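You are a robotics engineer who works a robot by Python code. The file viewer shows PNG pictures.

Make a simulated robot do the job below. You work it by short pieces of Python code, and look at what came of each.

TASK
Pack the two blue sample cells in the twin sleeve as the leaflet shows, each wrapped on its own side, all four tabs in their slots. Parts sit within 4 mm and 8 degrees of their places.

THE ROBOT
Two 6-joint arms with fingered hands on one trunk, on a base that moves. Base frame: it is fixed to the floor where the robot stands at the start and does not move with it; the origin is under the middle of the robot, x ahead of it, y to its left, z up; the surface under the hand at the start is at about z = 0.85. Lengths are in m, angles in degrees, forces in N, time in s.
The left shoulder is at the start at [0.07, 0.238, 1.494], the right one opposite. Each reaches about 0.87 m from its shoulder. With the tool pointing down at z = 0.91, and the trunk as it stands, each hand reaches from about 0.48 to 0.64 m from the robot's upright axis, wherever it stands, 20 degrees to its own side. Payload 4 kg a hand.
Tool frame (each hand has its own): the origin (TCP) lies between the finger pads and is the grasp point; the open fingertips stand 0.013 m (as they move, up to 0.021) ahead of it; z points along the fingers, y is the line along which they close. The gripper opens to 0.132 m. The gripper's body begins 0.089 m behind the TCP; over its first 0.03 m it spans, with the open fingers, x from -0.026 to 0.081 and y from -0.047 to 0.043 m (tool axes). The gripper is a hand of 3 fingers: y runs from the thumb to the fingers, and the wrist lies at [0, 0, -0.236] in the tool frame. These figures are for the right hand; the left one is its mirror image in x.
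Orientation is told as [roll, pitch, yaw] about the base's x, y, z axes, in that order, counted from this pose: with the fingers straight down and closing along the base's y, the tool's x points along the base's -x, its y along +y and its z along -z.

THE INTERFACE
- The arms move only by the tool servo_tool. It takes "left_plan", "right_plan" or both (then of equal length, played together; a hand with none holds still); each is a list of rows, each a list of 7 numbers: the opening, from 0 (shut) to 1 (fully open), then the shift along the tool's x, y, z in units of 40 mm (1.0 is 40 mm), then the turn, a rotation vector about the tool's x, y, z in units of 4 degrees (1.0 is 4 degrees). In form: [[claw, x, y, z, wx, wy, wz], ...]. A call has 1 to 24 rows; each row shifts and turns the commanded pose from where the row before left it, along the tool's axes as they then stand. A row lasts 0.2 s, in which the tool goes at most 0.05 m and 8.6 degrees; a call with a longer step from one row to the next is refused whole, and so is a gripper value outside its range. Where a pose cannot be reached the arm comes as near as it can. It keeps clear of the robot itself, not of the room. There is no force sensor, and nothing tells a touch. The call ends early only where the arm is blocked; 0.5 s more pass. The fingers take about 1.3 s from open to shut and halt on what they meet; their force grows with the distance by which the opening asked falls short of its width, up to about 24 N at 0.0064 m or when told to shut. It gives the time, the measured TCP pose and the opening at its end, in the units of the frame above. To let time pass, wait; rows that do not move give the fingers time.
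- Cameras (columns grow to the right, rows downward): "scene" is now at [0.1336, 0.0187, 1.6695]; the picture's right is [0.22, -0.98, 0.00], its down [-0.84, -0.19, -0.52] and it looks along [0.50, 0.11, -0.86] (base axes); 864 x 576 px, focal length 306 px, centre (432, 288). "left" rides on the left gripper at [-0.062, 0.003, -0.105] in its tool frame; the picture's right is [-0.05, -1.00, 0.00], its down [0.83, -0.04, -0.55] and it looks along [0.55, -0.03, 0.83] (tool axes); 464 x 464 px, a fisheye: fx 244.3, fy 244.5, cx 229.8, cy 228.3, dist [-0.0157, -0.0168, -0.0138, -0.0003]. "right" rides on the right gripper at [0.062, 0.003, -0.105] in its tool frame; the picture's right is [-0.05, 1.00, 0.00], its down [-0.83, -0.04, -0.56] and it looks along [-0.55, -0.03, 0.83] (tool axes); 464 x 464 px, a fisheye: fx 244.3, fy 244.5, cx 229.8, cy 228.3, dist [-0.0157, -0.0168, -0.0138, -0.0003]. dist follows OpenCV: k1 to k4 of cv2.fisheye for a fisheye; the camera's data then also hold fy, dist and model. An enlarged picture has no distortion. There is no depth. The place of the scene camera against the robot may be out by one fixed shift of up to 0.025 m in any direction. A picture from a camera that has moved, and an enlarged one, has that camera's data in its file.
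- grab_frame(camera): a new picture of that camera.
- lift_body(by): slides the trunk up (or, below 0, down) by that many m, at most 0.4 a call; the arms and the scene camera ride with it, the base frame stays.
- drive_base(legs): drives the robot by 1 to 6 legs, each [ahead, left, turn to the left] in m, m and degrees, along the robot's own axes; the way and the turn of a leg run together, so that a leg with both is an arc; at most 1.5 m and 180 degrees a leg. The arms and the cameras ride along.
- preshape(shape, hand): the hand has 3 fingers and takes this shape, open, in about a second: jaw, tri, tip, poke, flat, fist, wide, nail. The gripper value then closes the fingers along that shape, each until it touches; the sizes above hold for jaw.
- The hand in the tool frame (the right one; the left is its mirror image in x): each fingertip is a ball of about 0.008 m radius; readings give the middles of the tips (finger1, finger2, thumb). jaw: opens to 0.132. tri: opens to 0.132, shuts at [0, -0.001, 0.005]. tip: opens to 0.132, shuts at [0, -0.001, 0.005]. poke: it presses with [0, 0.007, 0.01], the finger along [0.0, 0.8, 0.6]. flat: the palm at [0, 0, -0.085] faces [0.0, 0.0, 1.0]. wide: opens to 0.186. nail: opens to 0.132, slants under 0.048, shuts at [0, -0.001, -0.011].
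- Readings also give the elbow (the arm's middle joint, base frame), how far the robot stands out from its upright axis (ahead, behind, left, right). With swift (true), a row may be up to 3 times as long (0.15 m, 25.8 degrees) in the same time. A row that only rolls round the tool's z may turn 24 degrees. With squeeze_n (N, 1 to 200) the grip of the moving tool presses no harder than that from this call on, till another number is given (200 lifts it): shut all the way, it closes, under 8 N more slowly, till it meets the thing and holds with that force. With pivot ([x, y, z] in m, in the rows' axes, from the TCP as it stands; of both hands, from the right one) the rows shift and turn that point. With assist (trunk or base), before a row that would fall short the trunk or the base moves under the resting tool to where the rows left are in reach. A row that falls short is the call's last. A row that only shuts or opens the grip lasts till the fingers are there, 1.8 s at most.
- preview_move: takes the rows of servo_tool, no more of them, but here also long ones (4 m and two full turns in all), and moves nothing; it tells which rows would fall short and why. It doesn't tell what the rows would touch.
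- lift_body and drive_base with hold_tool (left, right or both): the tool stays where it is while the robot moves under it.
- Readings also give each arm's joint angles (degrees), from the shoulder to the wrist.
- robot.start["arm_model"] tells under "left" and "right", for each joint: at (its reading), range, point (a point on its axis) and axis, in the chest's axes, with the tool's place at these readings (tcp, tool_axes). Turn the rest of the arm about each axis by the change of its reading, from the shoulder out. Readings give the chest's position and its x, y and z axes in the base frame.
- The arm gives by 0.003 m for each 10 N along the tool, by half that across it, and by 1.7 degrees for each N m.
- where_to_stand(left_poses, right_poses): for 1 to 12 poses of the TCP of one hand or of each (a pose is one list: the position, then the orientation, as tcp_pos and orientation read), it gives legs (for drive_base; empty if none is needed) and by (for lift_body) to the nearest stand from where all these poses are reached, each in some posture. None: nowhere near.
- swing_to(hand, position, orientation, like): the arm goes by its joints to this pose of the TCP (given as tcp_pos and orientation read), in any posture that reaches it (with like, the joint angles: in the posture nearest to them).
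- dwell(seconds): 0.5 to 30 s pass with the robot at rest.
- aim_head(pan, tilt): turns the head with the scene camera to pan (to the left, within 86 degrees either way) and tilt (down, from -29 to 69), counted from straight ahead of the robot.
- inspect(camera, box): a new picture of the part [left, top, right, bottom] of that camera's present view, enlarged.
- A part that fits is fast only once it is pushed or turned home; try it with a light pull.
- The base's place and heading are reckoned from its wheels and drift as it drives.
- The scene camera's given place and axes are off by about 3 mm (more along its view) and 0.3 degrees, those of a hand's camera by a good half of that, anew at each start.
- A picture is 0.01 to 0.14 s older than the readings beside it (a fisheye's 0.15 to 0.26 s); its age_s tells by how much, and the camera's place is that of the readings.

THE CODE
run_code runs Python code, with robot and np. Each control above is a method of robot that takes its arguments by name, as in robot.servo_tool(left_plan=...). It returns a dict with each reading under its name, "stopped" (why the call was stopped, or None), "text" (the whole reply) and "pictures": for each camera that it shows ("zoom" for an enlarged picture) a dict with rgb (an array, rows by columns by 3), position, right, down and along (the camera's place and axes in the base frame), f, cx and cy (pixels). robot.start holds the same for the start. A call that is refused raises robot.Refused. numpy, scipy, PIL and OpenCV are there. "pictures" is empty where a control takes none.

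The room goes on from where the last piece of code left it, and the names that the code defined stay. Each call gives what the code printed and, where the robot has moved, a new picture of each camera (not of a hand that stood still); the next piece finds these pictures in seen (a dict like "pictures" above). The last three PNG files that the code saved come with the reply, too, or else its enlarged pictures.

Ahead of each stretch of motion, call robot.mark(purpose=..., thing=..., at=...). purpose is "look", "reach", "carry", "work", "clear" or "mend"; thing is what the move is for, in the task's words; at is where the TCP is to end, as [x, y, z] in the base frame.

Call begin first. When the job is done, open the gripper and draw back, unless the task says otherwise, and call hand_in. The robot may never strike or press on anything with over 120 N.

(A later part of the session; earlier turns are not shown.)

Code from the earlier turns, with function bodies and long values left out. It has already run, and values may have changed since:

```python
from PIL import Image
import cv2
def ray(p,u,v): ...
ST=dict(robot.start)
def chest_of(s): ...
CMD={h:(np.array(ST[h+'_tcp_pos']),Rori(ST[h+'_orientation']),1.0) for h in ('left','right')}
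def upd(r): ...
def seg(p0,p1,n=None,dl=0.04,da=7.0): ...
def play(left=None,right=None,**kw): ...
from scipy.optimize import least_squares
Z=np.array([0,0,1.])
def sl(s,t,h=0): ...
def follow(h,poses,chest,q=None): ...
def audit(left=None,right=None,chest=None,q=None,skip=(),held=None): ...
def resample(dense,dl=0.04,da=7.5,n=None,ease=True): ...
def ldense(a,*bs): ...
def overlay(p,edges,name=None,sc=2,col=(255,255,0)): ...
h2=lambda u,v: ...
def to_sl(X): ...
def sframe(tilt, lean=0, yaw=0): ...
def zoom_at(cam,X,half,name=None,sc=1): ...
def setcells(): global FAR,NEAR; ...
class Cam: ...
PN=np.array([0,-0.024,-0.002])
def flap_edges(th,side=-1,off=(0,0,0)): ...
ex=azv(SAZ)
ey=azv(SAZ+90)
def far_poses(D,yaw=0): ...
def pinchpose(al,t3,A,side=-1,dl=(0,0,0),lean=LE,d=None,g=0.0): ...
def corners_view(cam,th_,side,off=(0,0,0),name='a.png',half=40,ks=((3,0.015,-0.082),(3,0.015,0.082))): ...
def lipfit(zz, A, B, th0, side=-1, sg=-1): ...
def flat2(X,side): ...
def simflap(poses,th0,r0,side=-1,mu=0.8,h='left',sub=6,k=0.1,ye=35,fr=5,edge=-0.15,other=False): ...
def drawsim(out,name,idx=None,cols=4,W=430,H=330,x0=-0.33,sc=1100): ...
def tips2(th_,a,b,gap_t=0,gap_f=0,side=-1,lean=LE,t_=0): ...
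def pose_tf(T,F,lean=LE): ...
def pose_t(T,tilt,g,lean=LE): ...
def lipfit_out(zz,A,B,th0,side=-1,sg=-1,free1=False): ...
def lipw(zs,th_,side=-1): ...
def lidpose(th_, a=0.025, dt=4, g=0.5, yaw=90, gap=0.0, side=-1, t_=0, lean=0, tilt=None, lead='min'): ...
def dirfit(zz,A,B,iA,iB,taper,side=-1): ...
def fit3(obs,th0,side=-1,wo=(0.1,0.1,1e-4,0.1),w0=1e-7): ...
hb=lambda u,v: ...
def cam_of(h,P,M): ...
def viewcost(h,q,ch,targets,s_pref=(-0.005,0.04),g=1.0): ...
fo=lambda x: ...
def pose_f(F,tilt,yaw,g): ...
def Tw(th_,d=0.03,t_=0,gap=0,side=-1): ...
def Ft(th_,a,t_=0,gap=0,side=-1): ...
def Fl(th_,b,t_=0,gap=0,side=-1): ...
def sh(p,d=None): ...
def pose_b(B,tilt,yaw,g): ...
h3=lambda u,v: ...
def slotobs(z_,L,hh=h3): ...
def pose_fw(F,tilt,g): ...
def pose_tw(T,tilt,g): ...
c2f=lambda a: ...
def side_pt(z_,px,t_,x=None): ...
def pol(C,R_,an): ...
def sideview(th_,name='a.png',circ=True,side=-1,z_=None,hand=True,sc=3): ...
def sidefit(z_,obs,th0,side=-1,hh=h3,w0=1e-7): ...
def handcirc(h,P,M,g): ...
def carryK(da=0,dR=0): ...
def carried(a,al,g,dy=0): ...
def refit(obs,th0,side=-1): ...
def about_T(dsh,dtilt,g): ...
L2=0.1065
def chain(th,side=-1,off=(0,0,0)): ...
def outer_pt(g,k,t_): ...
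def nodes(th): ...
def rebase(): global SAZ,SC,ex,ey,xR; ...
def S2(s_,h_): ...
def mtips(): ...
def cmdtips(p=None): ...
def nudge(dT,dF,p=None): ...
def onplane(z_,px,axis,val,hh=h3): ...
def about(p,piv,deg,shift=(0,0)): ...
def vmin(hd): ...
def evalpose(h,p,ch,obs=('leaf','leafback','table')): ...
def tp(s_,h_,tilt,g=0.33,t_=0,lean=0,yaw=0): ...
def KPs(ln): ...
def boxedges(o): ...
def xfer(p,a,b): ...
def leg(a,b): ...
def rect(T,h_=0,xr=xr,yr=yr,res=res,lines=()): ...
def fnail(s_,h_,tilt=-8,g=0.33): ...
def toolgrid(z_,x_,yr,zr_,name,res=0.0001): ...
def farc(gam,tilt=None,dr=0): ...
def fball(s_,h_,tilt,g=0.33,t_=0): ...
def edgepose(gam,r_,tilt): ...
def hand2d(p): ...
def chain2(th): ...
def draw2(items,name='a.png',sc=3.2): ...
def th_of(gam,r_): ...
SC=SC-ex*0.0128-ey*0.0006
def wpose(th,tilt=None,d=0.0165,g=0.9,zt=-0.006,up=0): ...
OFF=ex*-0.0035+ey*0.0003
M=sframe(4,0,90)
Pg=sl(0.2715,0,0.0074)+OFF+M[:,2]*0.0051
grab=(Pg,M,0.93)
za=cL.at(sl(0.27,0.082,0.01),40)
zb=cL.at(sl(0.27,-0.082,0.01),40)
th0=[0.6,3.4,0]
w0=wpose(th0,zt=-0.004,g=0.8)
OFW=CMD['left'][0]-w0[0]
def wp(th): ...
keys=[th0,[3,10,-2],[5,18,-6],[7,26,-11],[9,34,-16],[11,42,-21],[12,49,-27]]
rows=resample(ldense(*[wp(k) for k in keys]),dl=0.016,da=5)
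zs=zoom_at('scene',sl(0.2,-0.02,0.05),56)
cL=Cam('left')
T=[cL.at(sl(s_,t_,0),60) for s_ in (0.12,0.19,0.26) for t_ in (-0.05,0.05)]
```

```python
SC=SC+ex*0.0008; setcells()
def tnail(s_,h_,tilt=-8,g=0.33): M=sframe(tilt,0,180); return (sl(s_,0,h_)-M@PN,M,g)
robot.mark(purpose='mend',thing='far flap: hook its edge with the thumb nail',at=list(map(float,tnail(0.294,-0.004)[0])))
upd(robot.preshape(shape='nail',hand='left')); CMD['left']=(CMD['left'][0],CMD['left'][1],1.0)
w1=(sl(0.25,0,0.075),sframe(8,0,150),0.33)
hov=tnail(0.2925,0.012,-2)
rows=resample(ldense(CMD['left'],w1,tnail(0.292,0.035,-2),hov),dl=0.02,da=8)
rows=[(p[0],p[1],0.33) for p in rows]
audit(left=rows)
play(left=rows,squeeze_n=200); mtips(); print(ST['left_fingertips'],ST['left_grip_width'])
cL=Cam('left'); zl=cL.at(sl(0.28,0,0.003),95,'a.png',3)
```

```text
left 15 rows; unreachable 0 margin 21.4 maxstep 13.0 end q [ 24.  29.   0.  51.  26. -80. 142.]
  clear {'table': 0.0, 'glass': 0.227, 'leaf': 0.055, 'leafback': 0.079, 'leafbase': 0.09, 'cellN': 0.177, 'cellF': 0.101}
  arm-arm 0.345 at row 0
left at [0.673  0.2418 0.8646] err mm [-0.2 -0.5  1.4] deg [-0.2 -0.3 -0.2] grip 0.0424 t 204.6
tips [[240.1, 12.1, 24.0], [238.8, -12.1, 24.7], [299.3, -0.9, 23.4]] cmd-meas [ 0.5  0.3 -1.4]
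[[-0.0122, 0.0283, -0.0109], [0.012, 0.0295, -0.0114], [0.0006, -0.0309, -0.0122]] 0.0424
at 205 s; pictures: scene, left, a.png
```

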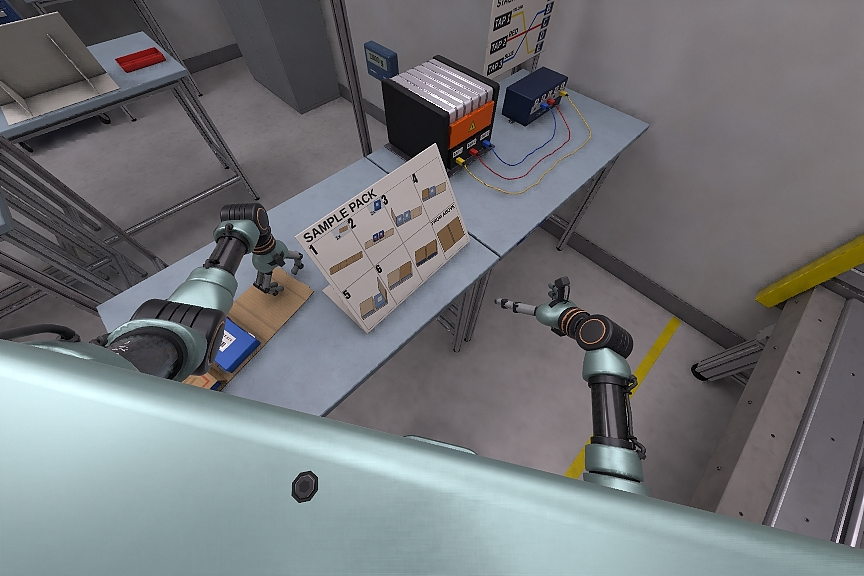

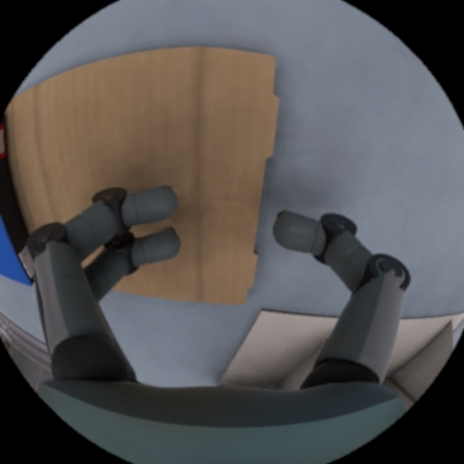

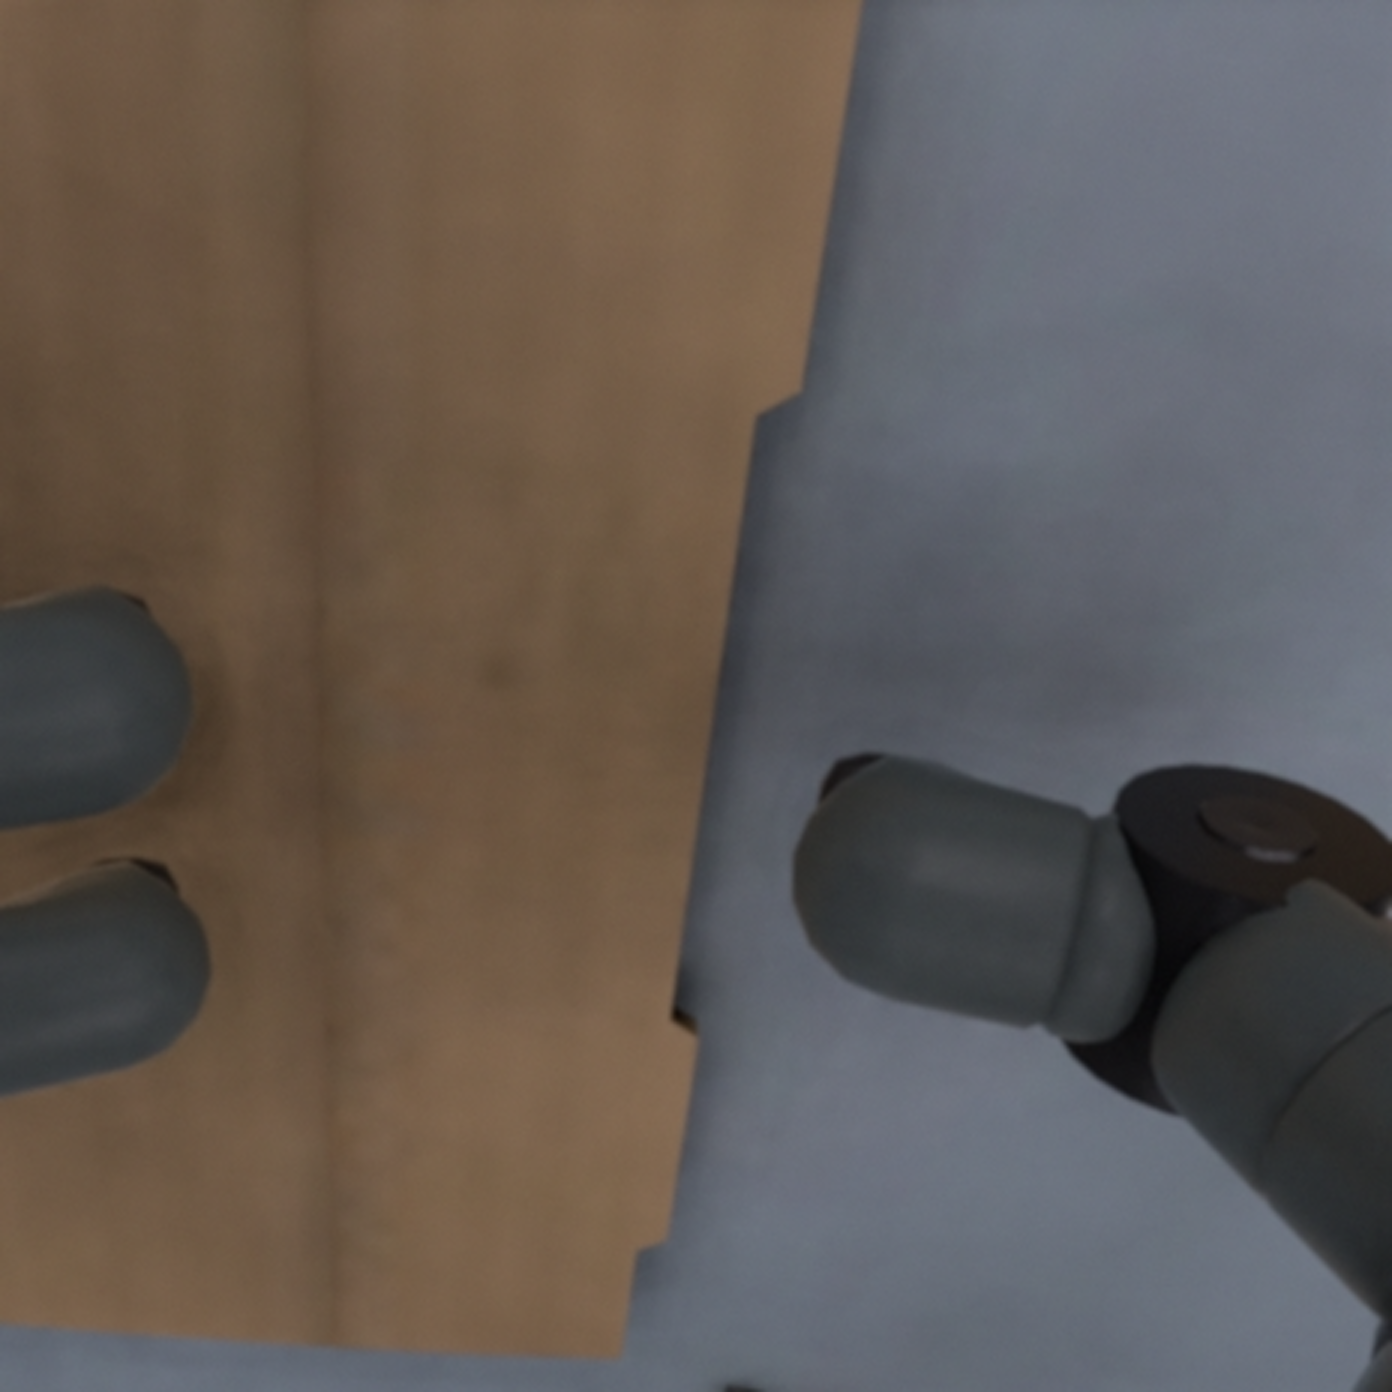

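```python
for hh in (0.002,0.004,0.006): print(hh,onplane(zl,(756,415),'h',hh),onplane(zl,(672,1018),'h',hh),onplane(zl,(621,1359),'h',hh))
print('pole',onplane(zl,(793,880),'h',0.0234),'nail',onplane(zl,(822,785),'h',0.0155),onplane(zl,(822,785),'t',0.003))
zl2=cL.at(sl(0.28,0.075,0.003),50,'b.png',2)
```

```text
0.002 [284.5  27.5   2. ] [284.3 -30.8   2. ] [283.8 -81.2   2. ]
0.004 [284.2  28.1   4. ] [284.1 -29.1   4. ] [283.5 -78.7   4. ]
0.006 [283.9  28.7   6. ] [283.8 -27.5   6. ] [283.3 -76.2   6. ]
pole [288.9   0.3  23.4] nail [291.4   3.8  15.5] [291.8   3.   14.1]
at 205 s; pictures: b.png
```

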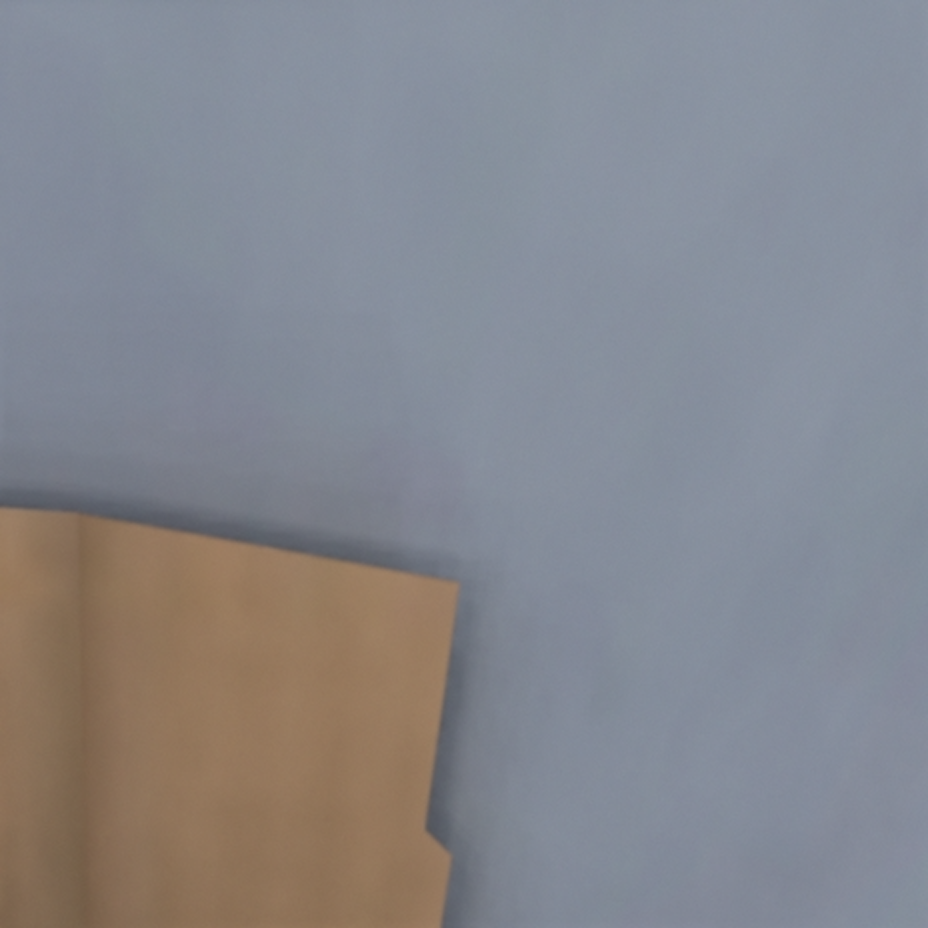

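```python
hk=[tnail(s_/1000,h_/1000,t_) for s_,h_,t_ in ((292,5,-2),(292,-2.5,-2),(292,-4,-3.5),(291,-5,-6),(289,-5.1,-8),(285,-5.1,-8),(281,-5.1,-8),(278.5,-5.1,-8),(276.5,-2.7,-8),(275.0,0.1,-8),(273.9,3.3,-8))]
def tarc(gam): r_=0.1303-0.00012*gam; return tnail(0.1433+r_*np.cos(np.radians(gam)),-0.0015+r_*np.sin(np.radians(gam)))
up=[tarc(g_) for g_ in (4.2,7,10,13.5,17,20.5,24,27.5,31,34.5,38,41.5,45,48,50,51)]
audit(left=hk+up)
robot.mark(purpose='work',thing='far flap: lift it by its edge',at=list(map(float,up[-1][0])))
play(left=hk+up); mtips()
zs=zoom_at('scene',sl(0.19,-0.02,0.05),56,'c.png',2)
```

```text
left 27 rows; unreachable 0 margin 12.6 maxstep 3.0 end q [ 10.  42.   0.  77.  37. -98. 151.]
  clear {'table': -0.017, 'glass': 0.225, 'leaf': 0.036, 'leafback': 0.072, 'leafbase': 0.088, 'cellN': 0.182, 'cellF': 0.085}
  arm-arm 0.345 at row 0
left at [0.6212 0.2023 0.9545] err mm [5.  2.4 5.8] deg [ 0.4 -0.4 -0.3] grip 0.0434 t 210.9
tips [[176.2, 11.3, 116.6], [174.3, -12.5, 116.7], [235.1, -1.7, 109.5]] cmd-meas [-5.4  1.  -5.8]
at 211 s; pictures: scene, left, c.png
```

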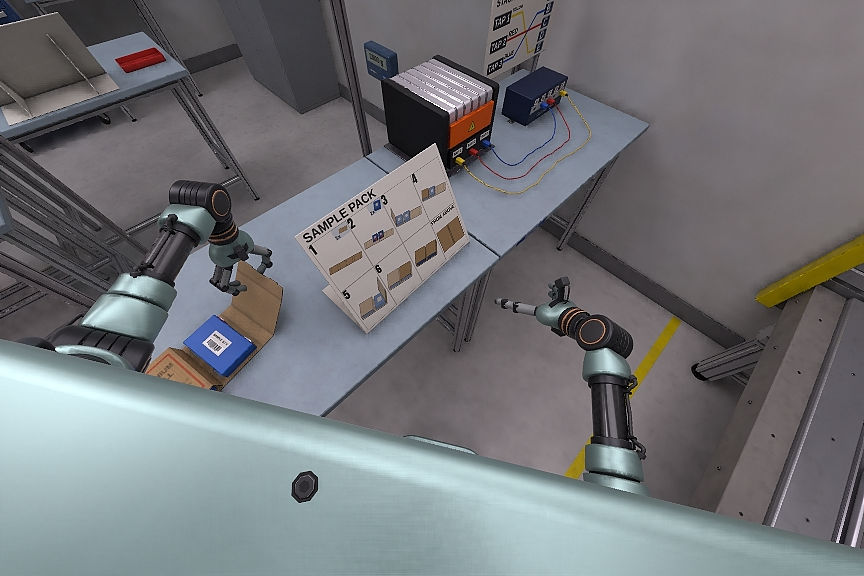

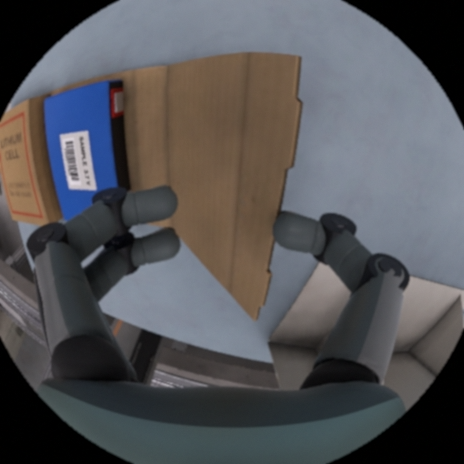

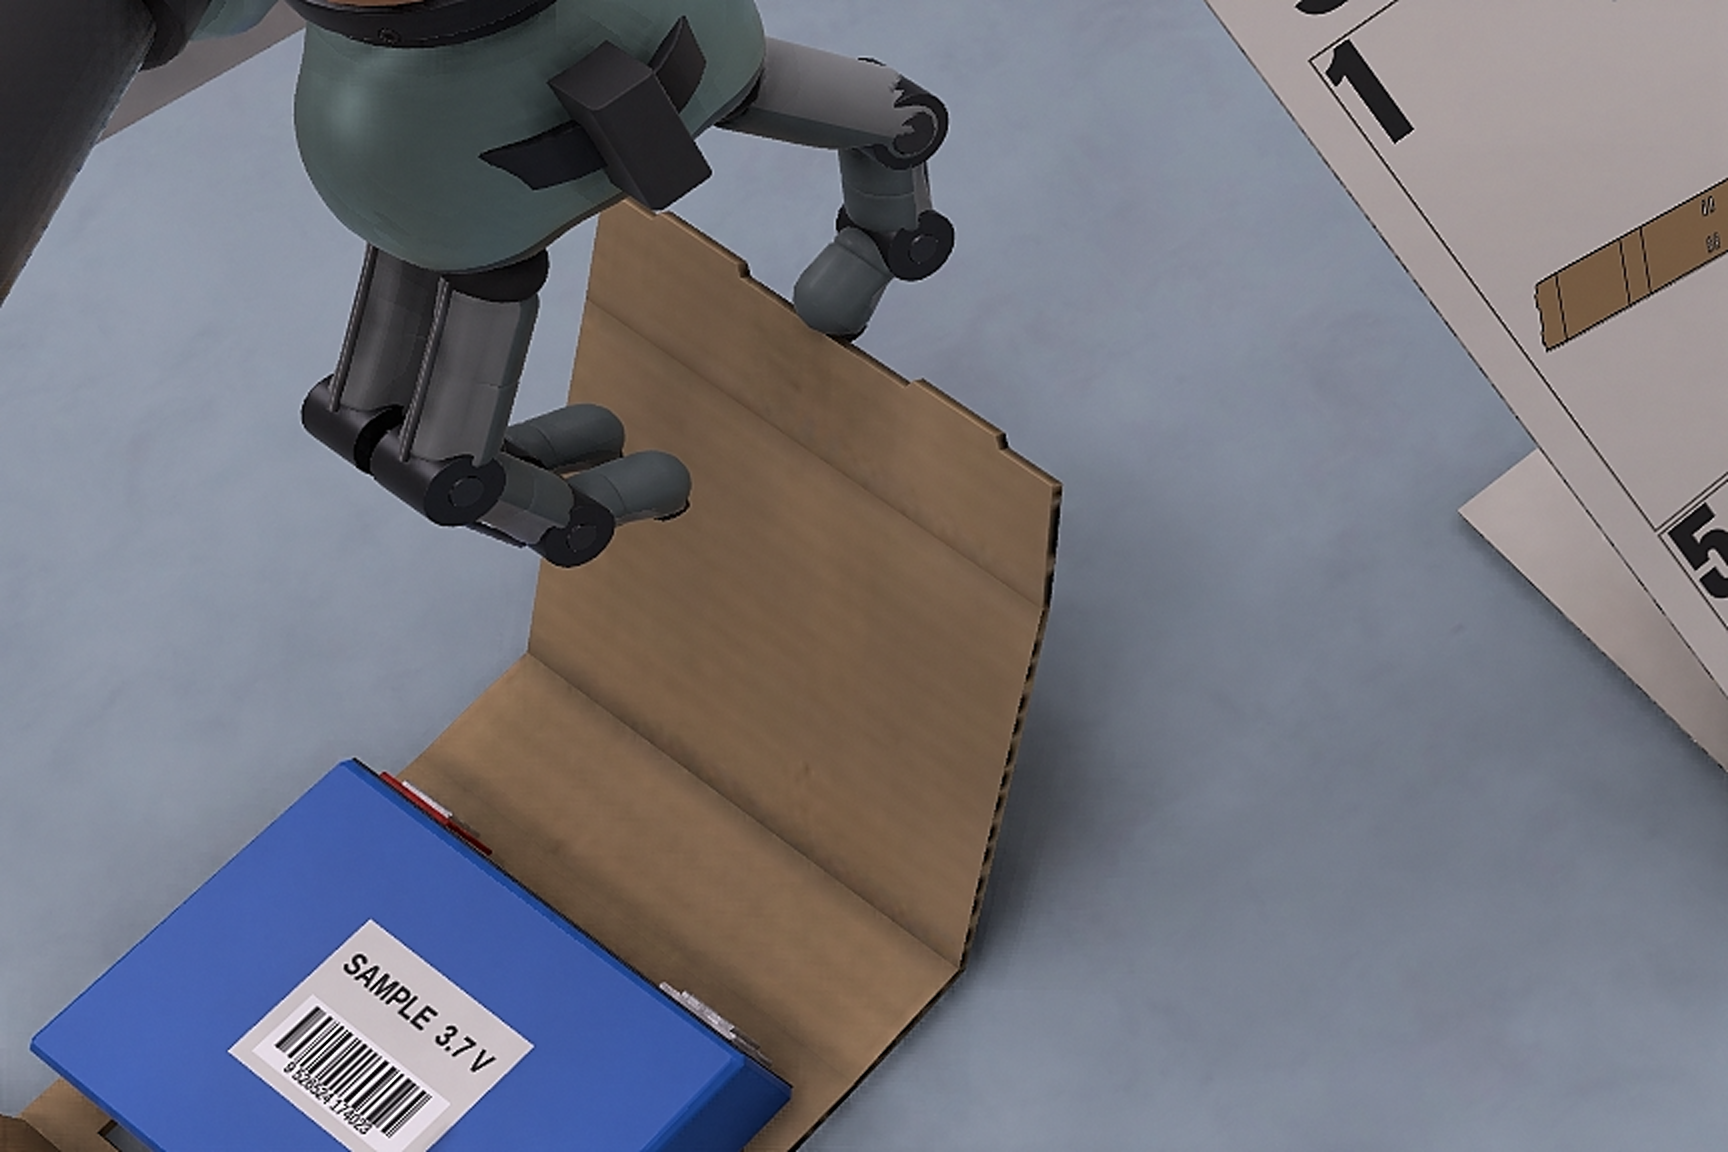

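```python
def scn(z_):
    q=dict(z_); q['position']=np.array(z_['position'])+ex*0.0038; return q
zq=scn(zs)
def fitfar(obs,th0,fixoff=False):
    def f(x):
        g=chain(x[:3],1,(x[3],x[4],0)); out=[]
        for p,px,k in obs: out+=list(np.cross(g(*k)-np.array(p['position']),ray(p,*px)))
        return np.r_[out,(x[:3]-th0)*1e-7,x[3:]*(10 if fixoff else 0.02)]
    s=least_squares(f,np.r_[th0,0,0],x_scale=[1,1,1,0.001,0.001]); r_=f(s.x)[:3*len(obs)].reshape(-1,3)
    print('angles',s.x[:3].round(1),'off',(s.x[3:]*1000).round(1),'res',(np.linalg.norm(r_,axis=1)*1000).round(1)); return s.x
x=fitfar([(zq,h2(528,655),(2,0,0.082)),(zq,h2(958,965),(2,0,-0.082)),(zq,h2(588,299),(3,0,0.082)),(zq,h2(1040,605),(3,0,-0.082)),(zq,h2(1053,488),(3,0.033,-0.0795)),(zq,h2(741,272),(3,0.033,0.029))],[0,50,5])
cL=Cam('left'); zl=cL.at(sl(0.228,0,0.104),30,'a.png',2)
overlay(zq,flap_edges(x[:3],1,(x[3],x[4],0)),'c.png',2);
```

```text
angles [ 3.8 43.9  4. ] off [-11.7  -2. ] res [0.2 0.4 0.3 0.3 1.4 1.3]
at 211 s; pictures: a.png, c.png
```

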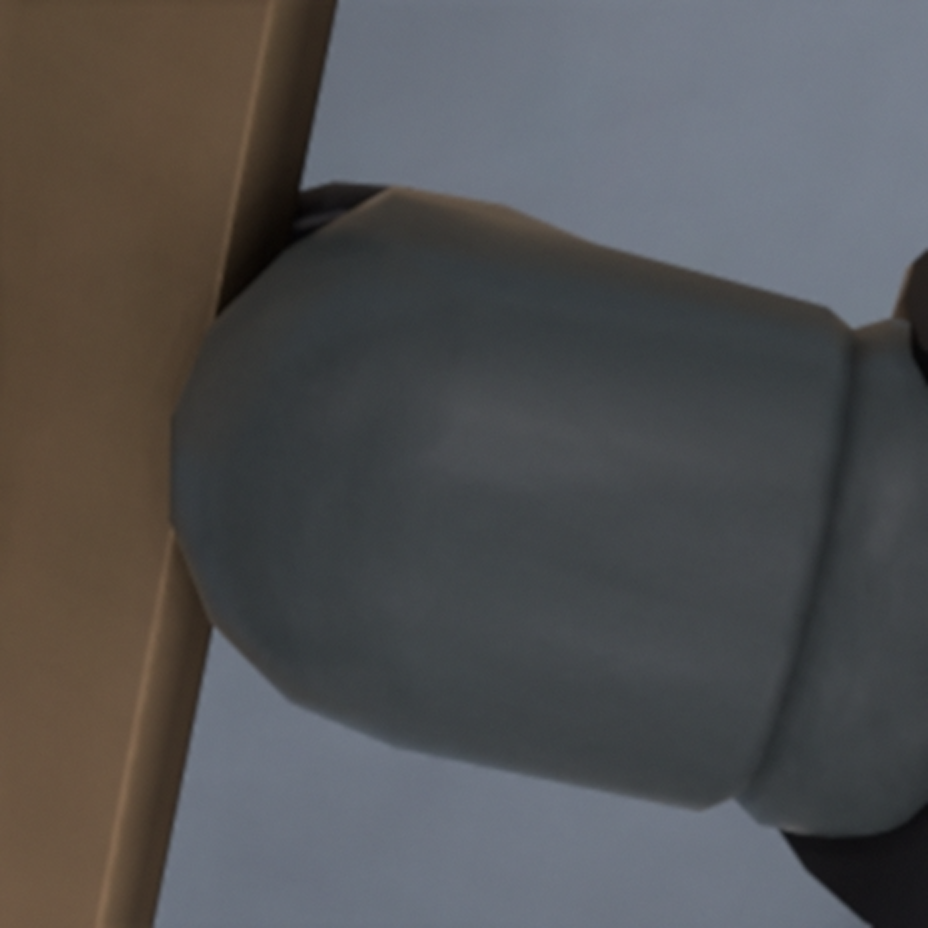

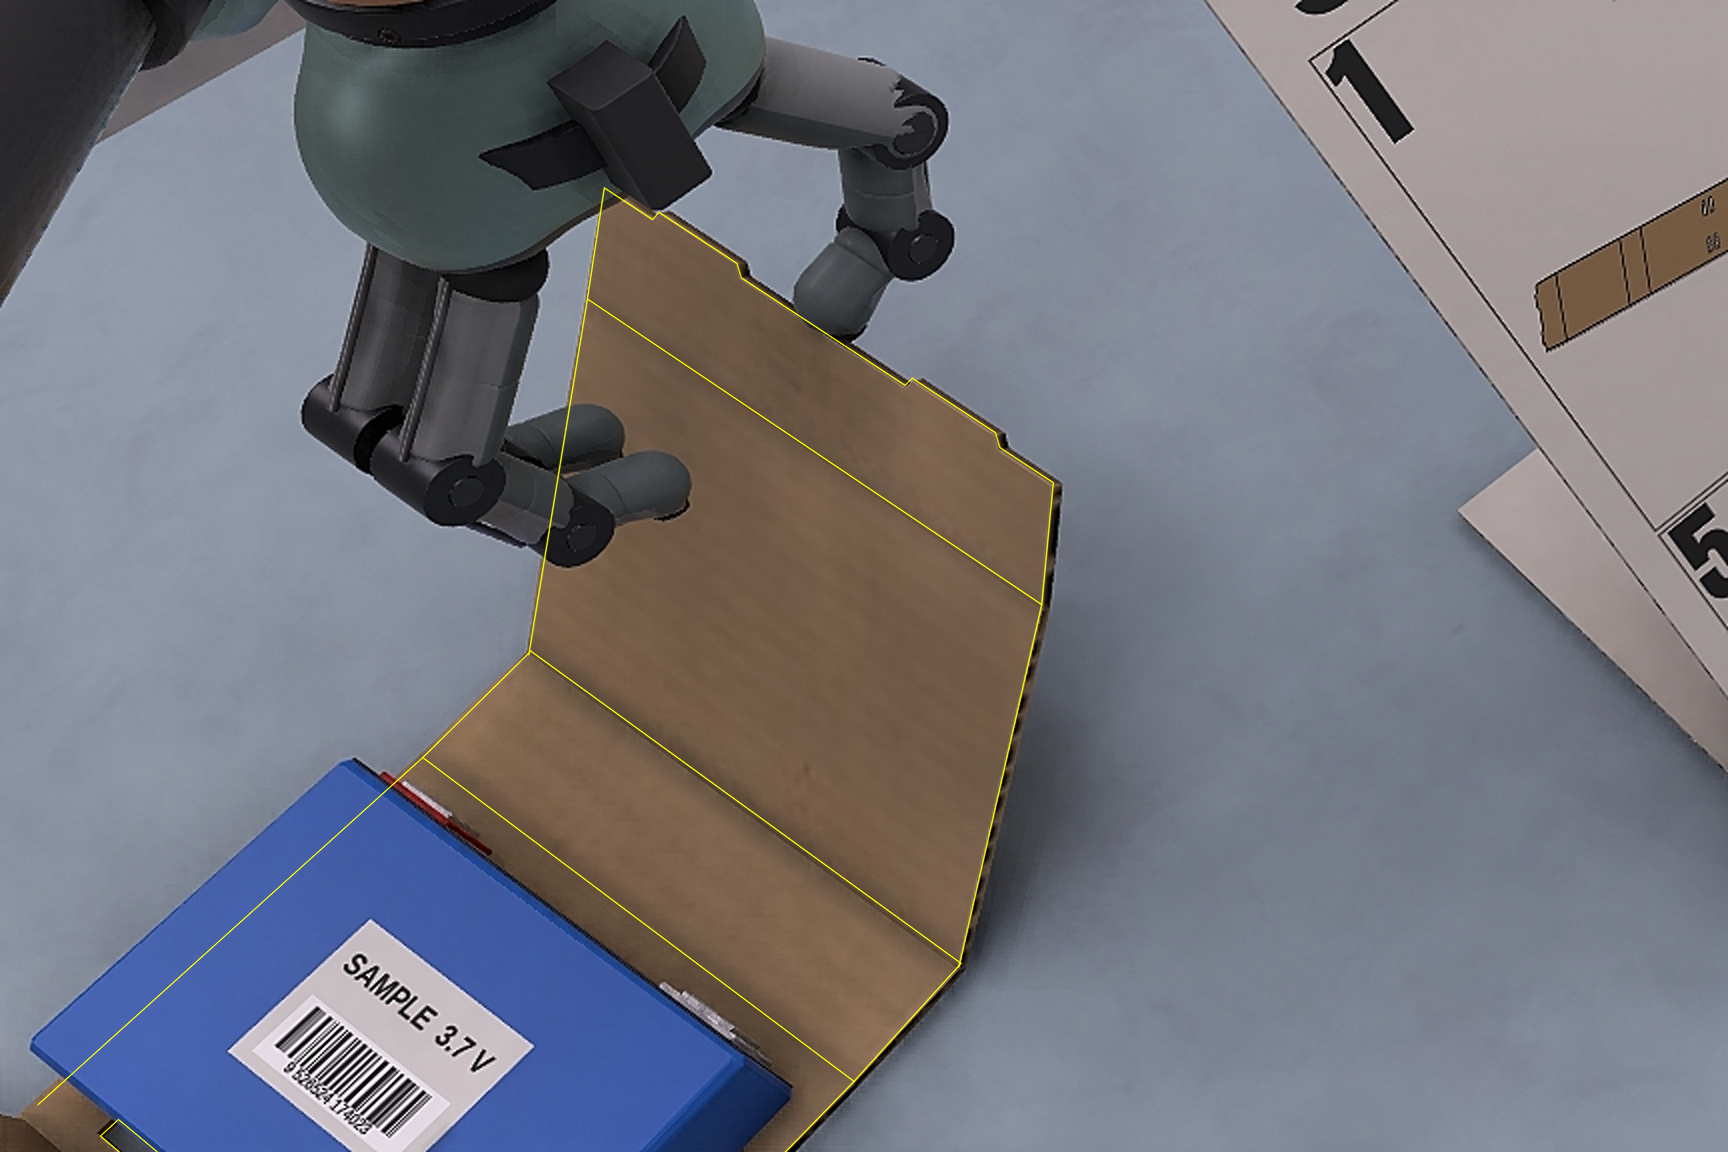

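```python
SC=SC+ex*x[3]+ey*x[4]*0.5; setcells()
HID=-0.0037
def tarc2(gam,r_): return tnail(0.1485+HID+r_*np.cos(np.radians(gam)),0.001+r_*np.sin(np.radians(gam)))
N0=to_sl(CMD['left'][0]+CMD['left'][1]@PN)/1000; v=np.array([N0[0]-0.1485-HID,N0[2]-0.001]); print(np.hypot(*v),np.degrees(np.arctan2(v[1],v[0])))
up=[tarc2(*a) for a in ((49,0.1295),(52.5,0.130),(56,0.1303),(59.5,0.1305),(62.5,0.1305),(64,0.1307))]
dn=[tarc2(*a) for a in ((62,0.1312),(57,0.132),(51,0.1328),(45,0.1335),(39,0.1345),(34,0.136),(30,0.139),(27,0.145),(24,0.150))]
robot.mark(purpose='work',thing='far flap: set its crease so it stands clear of the bench',at=list(map(float,dn[-1][0])))
play(left=up+dn); mtips()
zs=zoom_at('scene',sl(0.2,-0.02,0.04),56,'c.png',2)
```

```text
0.1290171307439496 46.77181616167357
left at [0.6577 0.2295 0.9157] err mm [ 1.8  1.4 -0. ] deg [-0.1  0.2 -0.2] grip 0.0429 t 214.4
tips [[233.7, 12.3, 78.2], [231.8, -11.5, 78.3], [292.4, -0.6, 70.3]] cmd-meas [-2.3  0.   0. ]
at 214 s; pictures: scene, left, c.png
```

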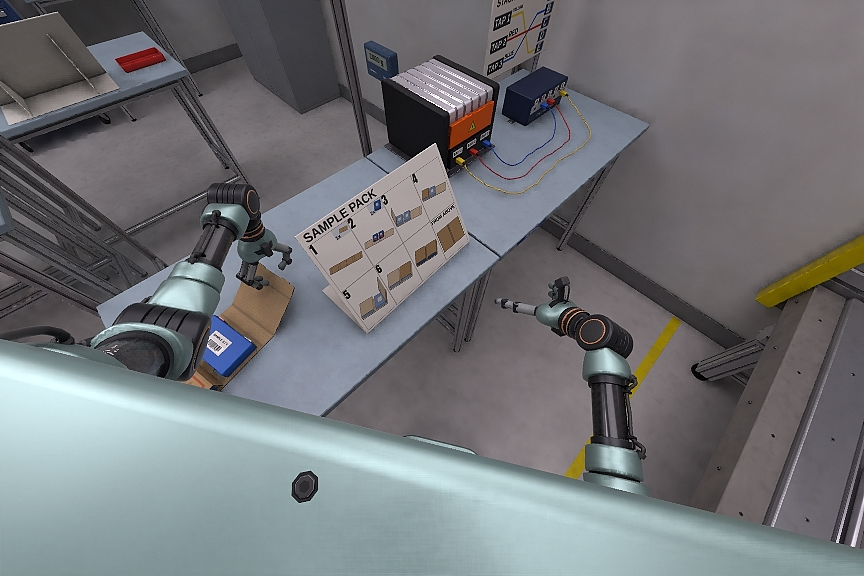

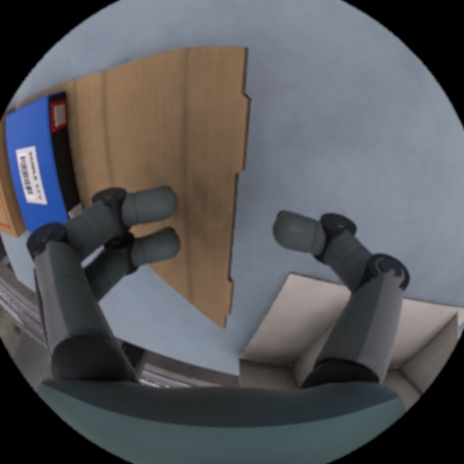

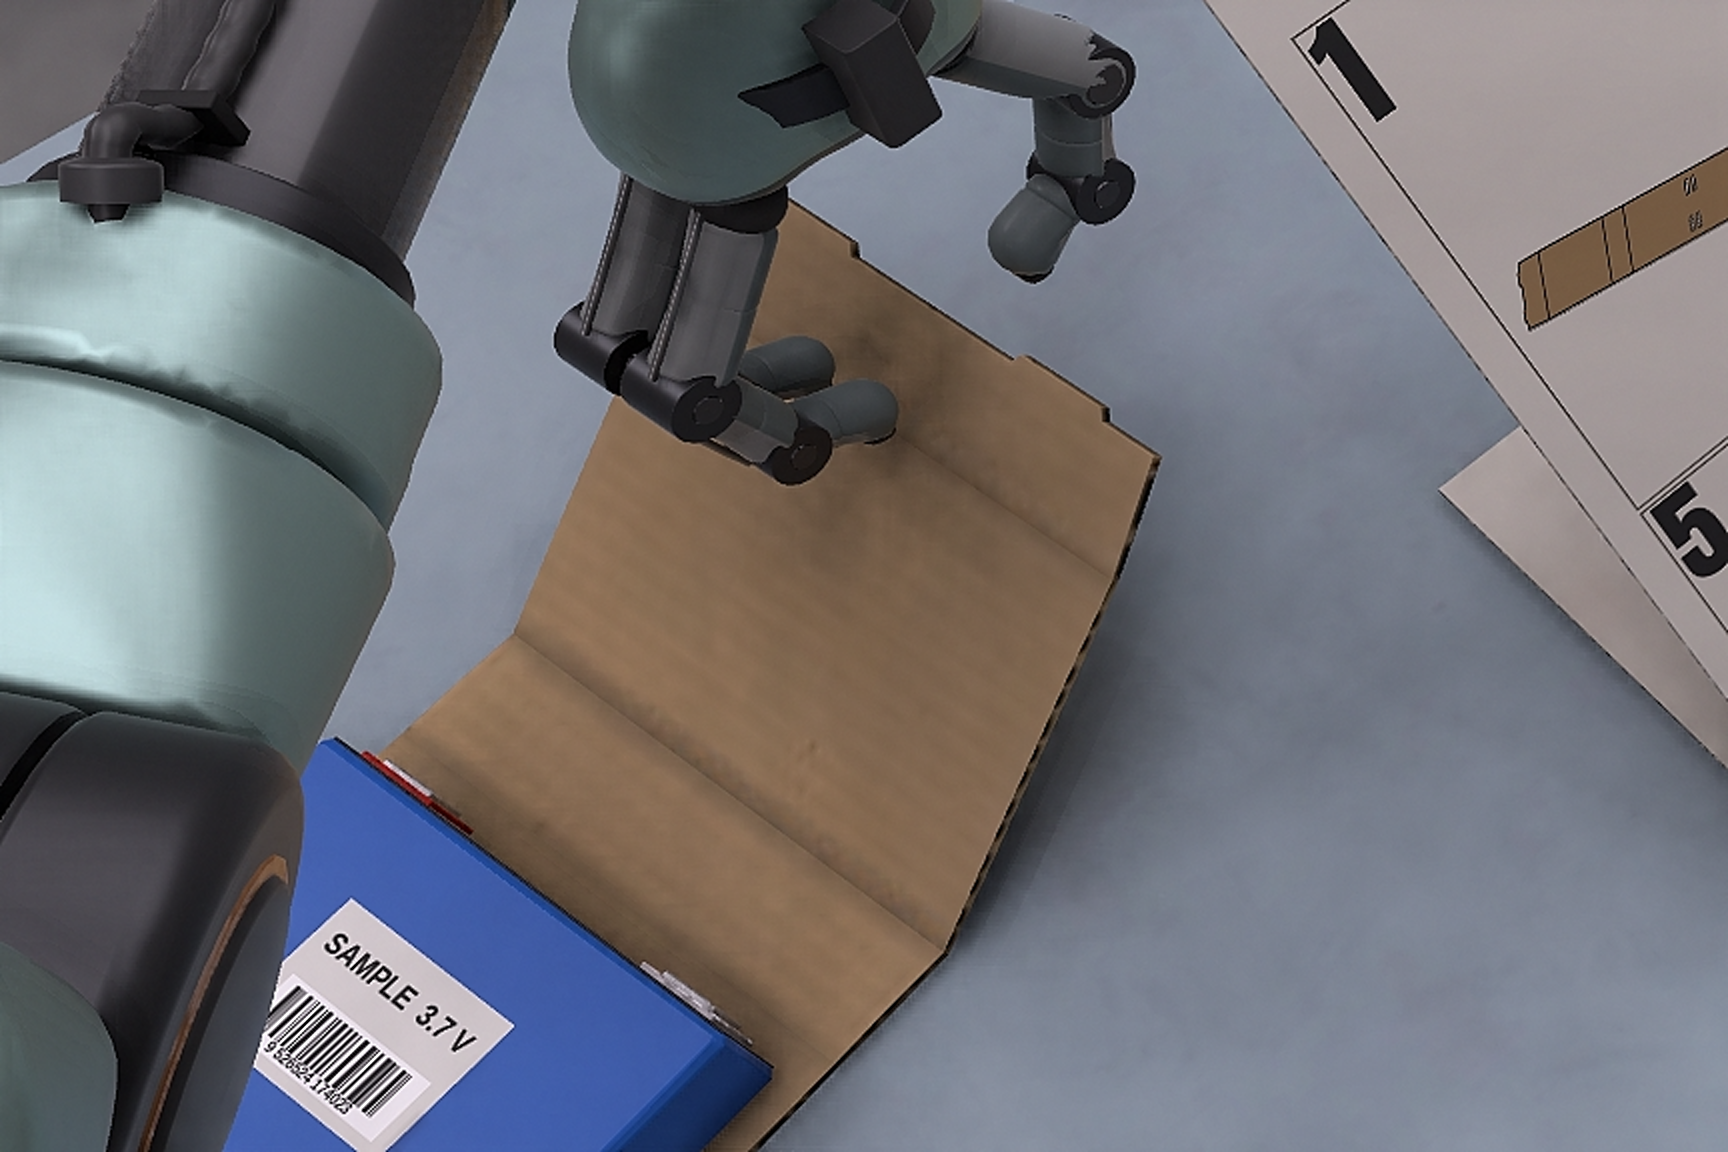

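```python
zq=scn(zs)
x=fitfar([(zq,h2(514,634),(2,0,0.082)),(zq,h2(943,950),(2,0,-0.082)),(zq,h2(1109,577),(3,0,-0.082)),(zq,h2(1153,459),(3,0.033,-0.0795)),(zq,h2(852,255),(3,0.033,0.029))],[0,30,2])
cL=Cam('left'); zl=cL.at(sl(0.22,0,0.05),150); overlay(zl,flap_edges(x[:3],1,(x[3]+HID,x[4],0)),'a.png',3);
```

```text
angles [-1.5 35.5  0.5] off [-0.5 -0.4] res [1.  0.1 0.2 1.4 0.8]
at 214 s; pictures: a.png
```

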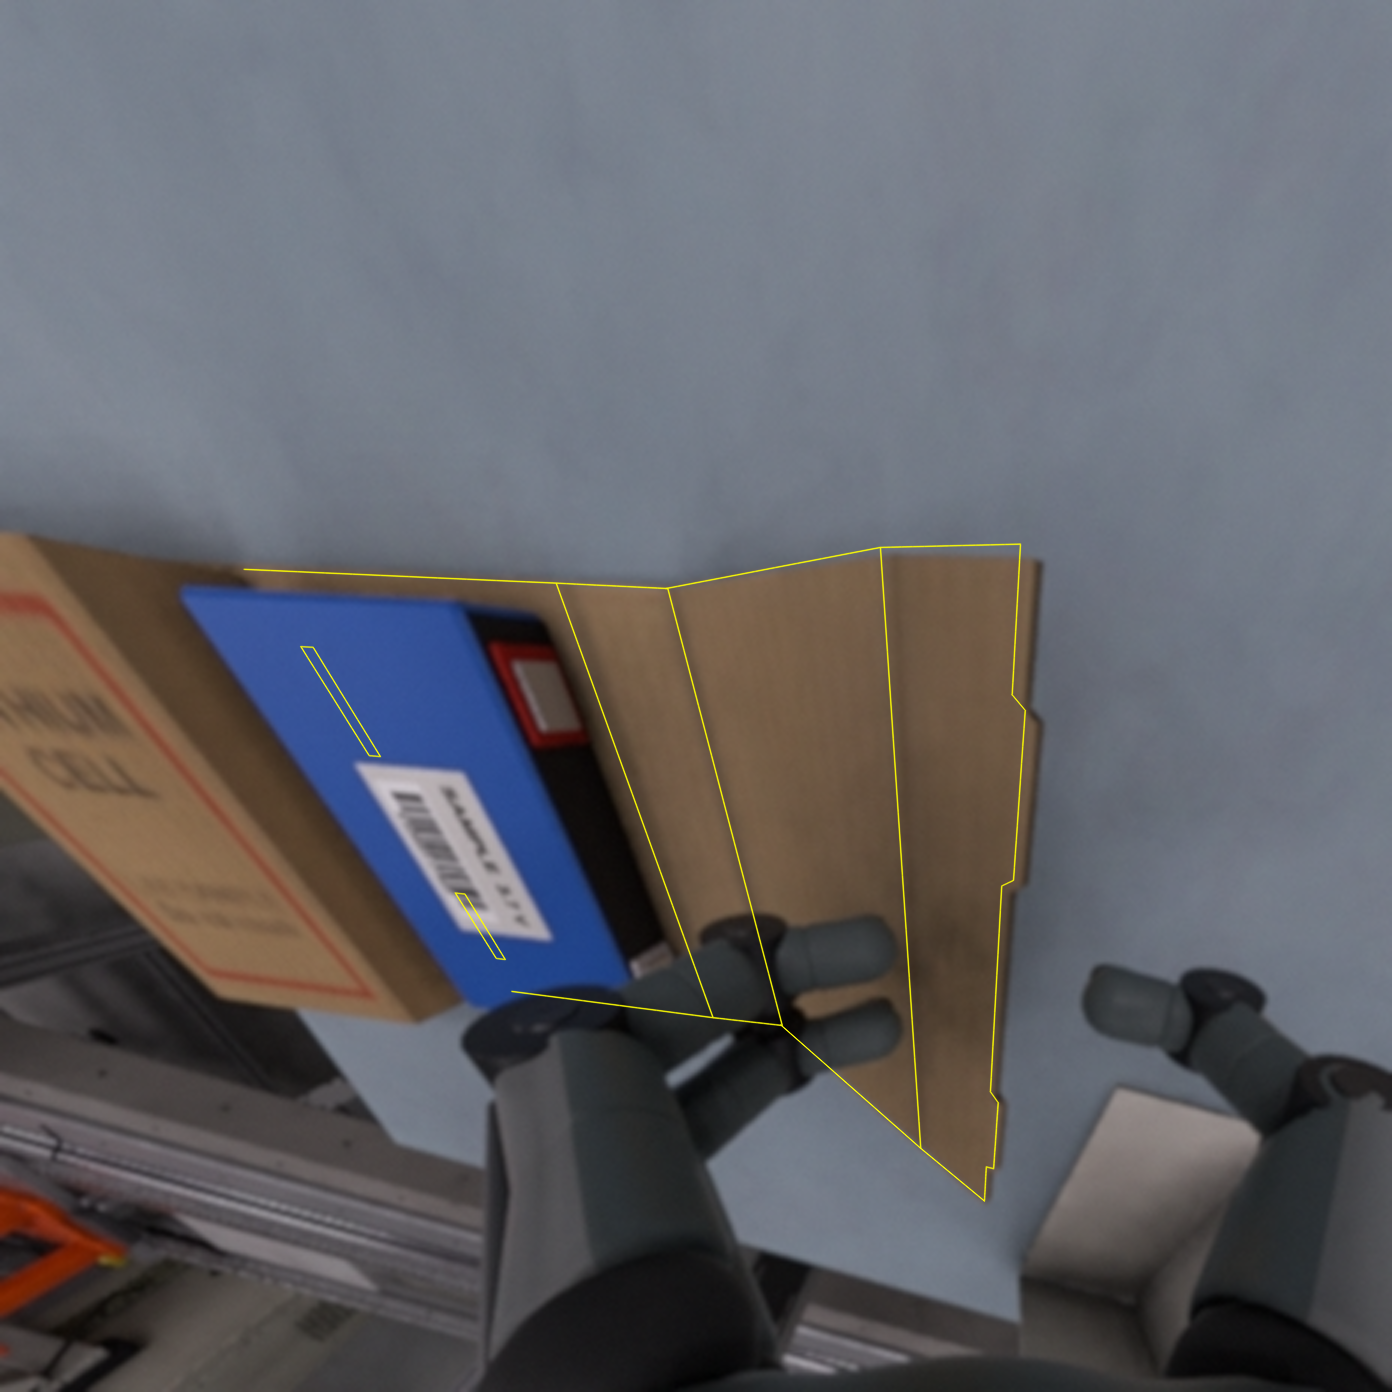

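```python
xl=fitfar([(zl,h3(1033,560),(3,0.033,0.0795)),(zl,h3(893,555),(3,0,0.082)),(zl,h3(673,589),(2,0,0.082)),(zl,h3(990,1198),(3,0.033,-0.0795)),(zl,h3(925,1148),(3,0,-0.082))],[0,33,0])
HID=-0.002
from scipy.optimize import brentq
def foldpose(lid,t3,a=0.033,g=None,b=None,dz=0,gapF=0,gapT=0):
    f=chain([0,lid,t3],1,(HID,0,0)); F=f(2,L2-a,0,0.0085+gapF)
    Tt=lambda b_:f(3,b_,0,-0.0128-gapT)
    if b is None: b=brentq(lambda b_:np.linalg.norm(Tt(b_)-F)-(0.132*g+0.0172),0.005,0.06)
    T=Tt(b); v=T-F; D=np.linalg.norm(v); g=(D-0.0172)/0.132; M=sframe(np.degrees(np.arctan2(v[2],v@ex))+0.8,0,180)
    return (F-M@np.array([0,g*0.066+0.008,-0.011])+Z*dz,M,float(g)),b
for a_ in ((24,0),(16,12),(8,28),(0,45)):
    p,b=foldpose(*a_,g=0.33); print(a_,to_sl(p[0]).round(1),round(b*1000,1),np.degrees(np.arctan2(p[1][:,2]@ex,-p[1][2,2])).round(1))
for t3 in (60,75,90,105,118,128):
    p,b=foldpose(0,t3,b=0.027); print(t3,to_sl(p[0]).round(1),round(p[2],3),np.degrees(np.arctan2(p[1][:,2]@ex,-p[1][2,2])).round(1))
def tball(s_,h_,tilt,g=0.33): M=sframe(tilt,0,180); return (sl(s_,0,h_)-M@np.array([0,-(g*0.066+0.009),-0.012]),M,g)
A=[tball(0.286,0.058,-6),tball(0.272,0.053,-3),tball(0.266,0.048,0)]+[foldpose(l_,t_,g=0.33,dz=dz)[0] for l_,t_,dz in ((23,0,0),(19,7,-0.0005),(15,14,-0.0015),(11,22,-0.0025),(7,30,-0.0035),(3,38,-0.0045),(0,44,-0.005))]
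A=[(p[0],p[1],0.33) for p in A]
B=[foldpose(0,t3,b=0.027,dz=-0.005)[0] for t3 in (60,75,90,105,118,128)]
audit(left=A+B); print([q.round() for q in follow('left',A+B,chest_of(ST))][-3:])
print([to_sl(p[0]).round(0).tolist() for p in A])
```

```text
angles [-3.3 37.3 -0.5] off [-2.6 -1.2] res [0.6 0.3 0.8 0.2 0.3]
(24, 0) [240.1  -0.   28.8] 23.9 4.3
(16, 12) [244.4  -0.   18.1] 23.8 1.4
(8, 28) [247.8  -0.    8.1] 24.8 0.9
(0, 45) [250.2  -0.   -1.2] 27.9 2.5
60 [249.1  -0.    1.8] 0.3 8.6
75 [247.7  -0.    4.7] 0.268 15.3
90 [245.6  -0.    6.9] 0.229 21.8
105 [243.   -0.    8.3] 0.184 28.0
118 [240.5  -0.    8.7] 0.141 33.1
128 [238.6  -0.    8.6] 0.106 36.6
left 16 rows; unreachable 0 margin 24.4 maxstep 9.0 end q [-10.  45.   0.  67.  85. -39. 120.]
  clear {'table': -0.017, 'glass': 0.232, 'leaf': 0.067, 'leafback': 0.091, 'leafbase': 0.09, 'cellN': 0.139, 'cellF': 0.045}
  arm-arm 0.345 at row 0
[array([ -6.,  43.,   0.,  69.,  69., -48., 133.]), array([ -8.,  44.,   0.,  68.,  78., -43., 126.]), array([-10.,  45.,   0.,  67.,  85., -39., 120.])]
[[254.0, -0.0, 49.0], [241.0, -0.0, 43.0], [235.0, -0.0, 36.0], [241.0, -0.0, 27.0], [243.0, 0.0, 22.0], [245.0, -0.0, 15.0], [247.0, -0.0, 9.0], [248.0, -0.0, 3.0], [249.0, -0.0, -3.0], [250.0, -0.0, -7.0]]
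at 214 s; pictures: none, as the robot has not moved
```

```python
A[:3]=[(sl(s_,0,h_),sframe(t_,0,180),0.33) for s_,h_,t_ in ((0.255,0.053,-6),(0.246,0.045,-2.5),(0.2405,0.036,1))]
robot.mark(purpose='work',thing='far flap: fold its lip',at=list(map(float,B[2][0])))
play(left=A); mtips(); print(ST['left_fingertips'])
zs=zoom_at('scene',sl(0.22,-0.02,0.02),48,'c.png',2)
```

```text
left at [0.6488 0.2229 0.8486] err mm [-0.9 -0.6  2.8] deg [-0.3  0.3 -0.4] grip 0.0359 t 216.8
tips [[225.0, 12.6, 9.5], [225.3, -11.9, 9.6], [275.9, 0.5, 9.2]] cmd-meas [ 1.1 -0.  -2.8]
[[-0.0124, 0.0238, -0.0139], [0.0121, 0.0233, -0.0139], [-0.0006, -0.0272, -0.0123]]
at 217 s; pictures: scene, left, c.png
```

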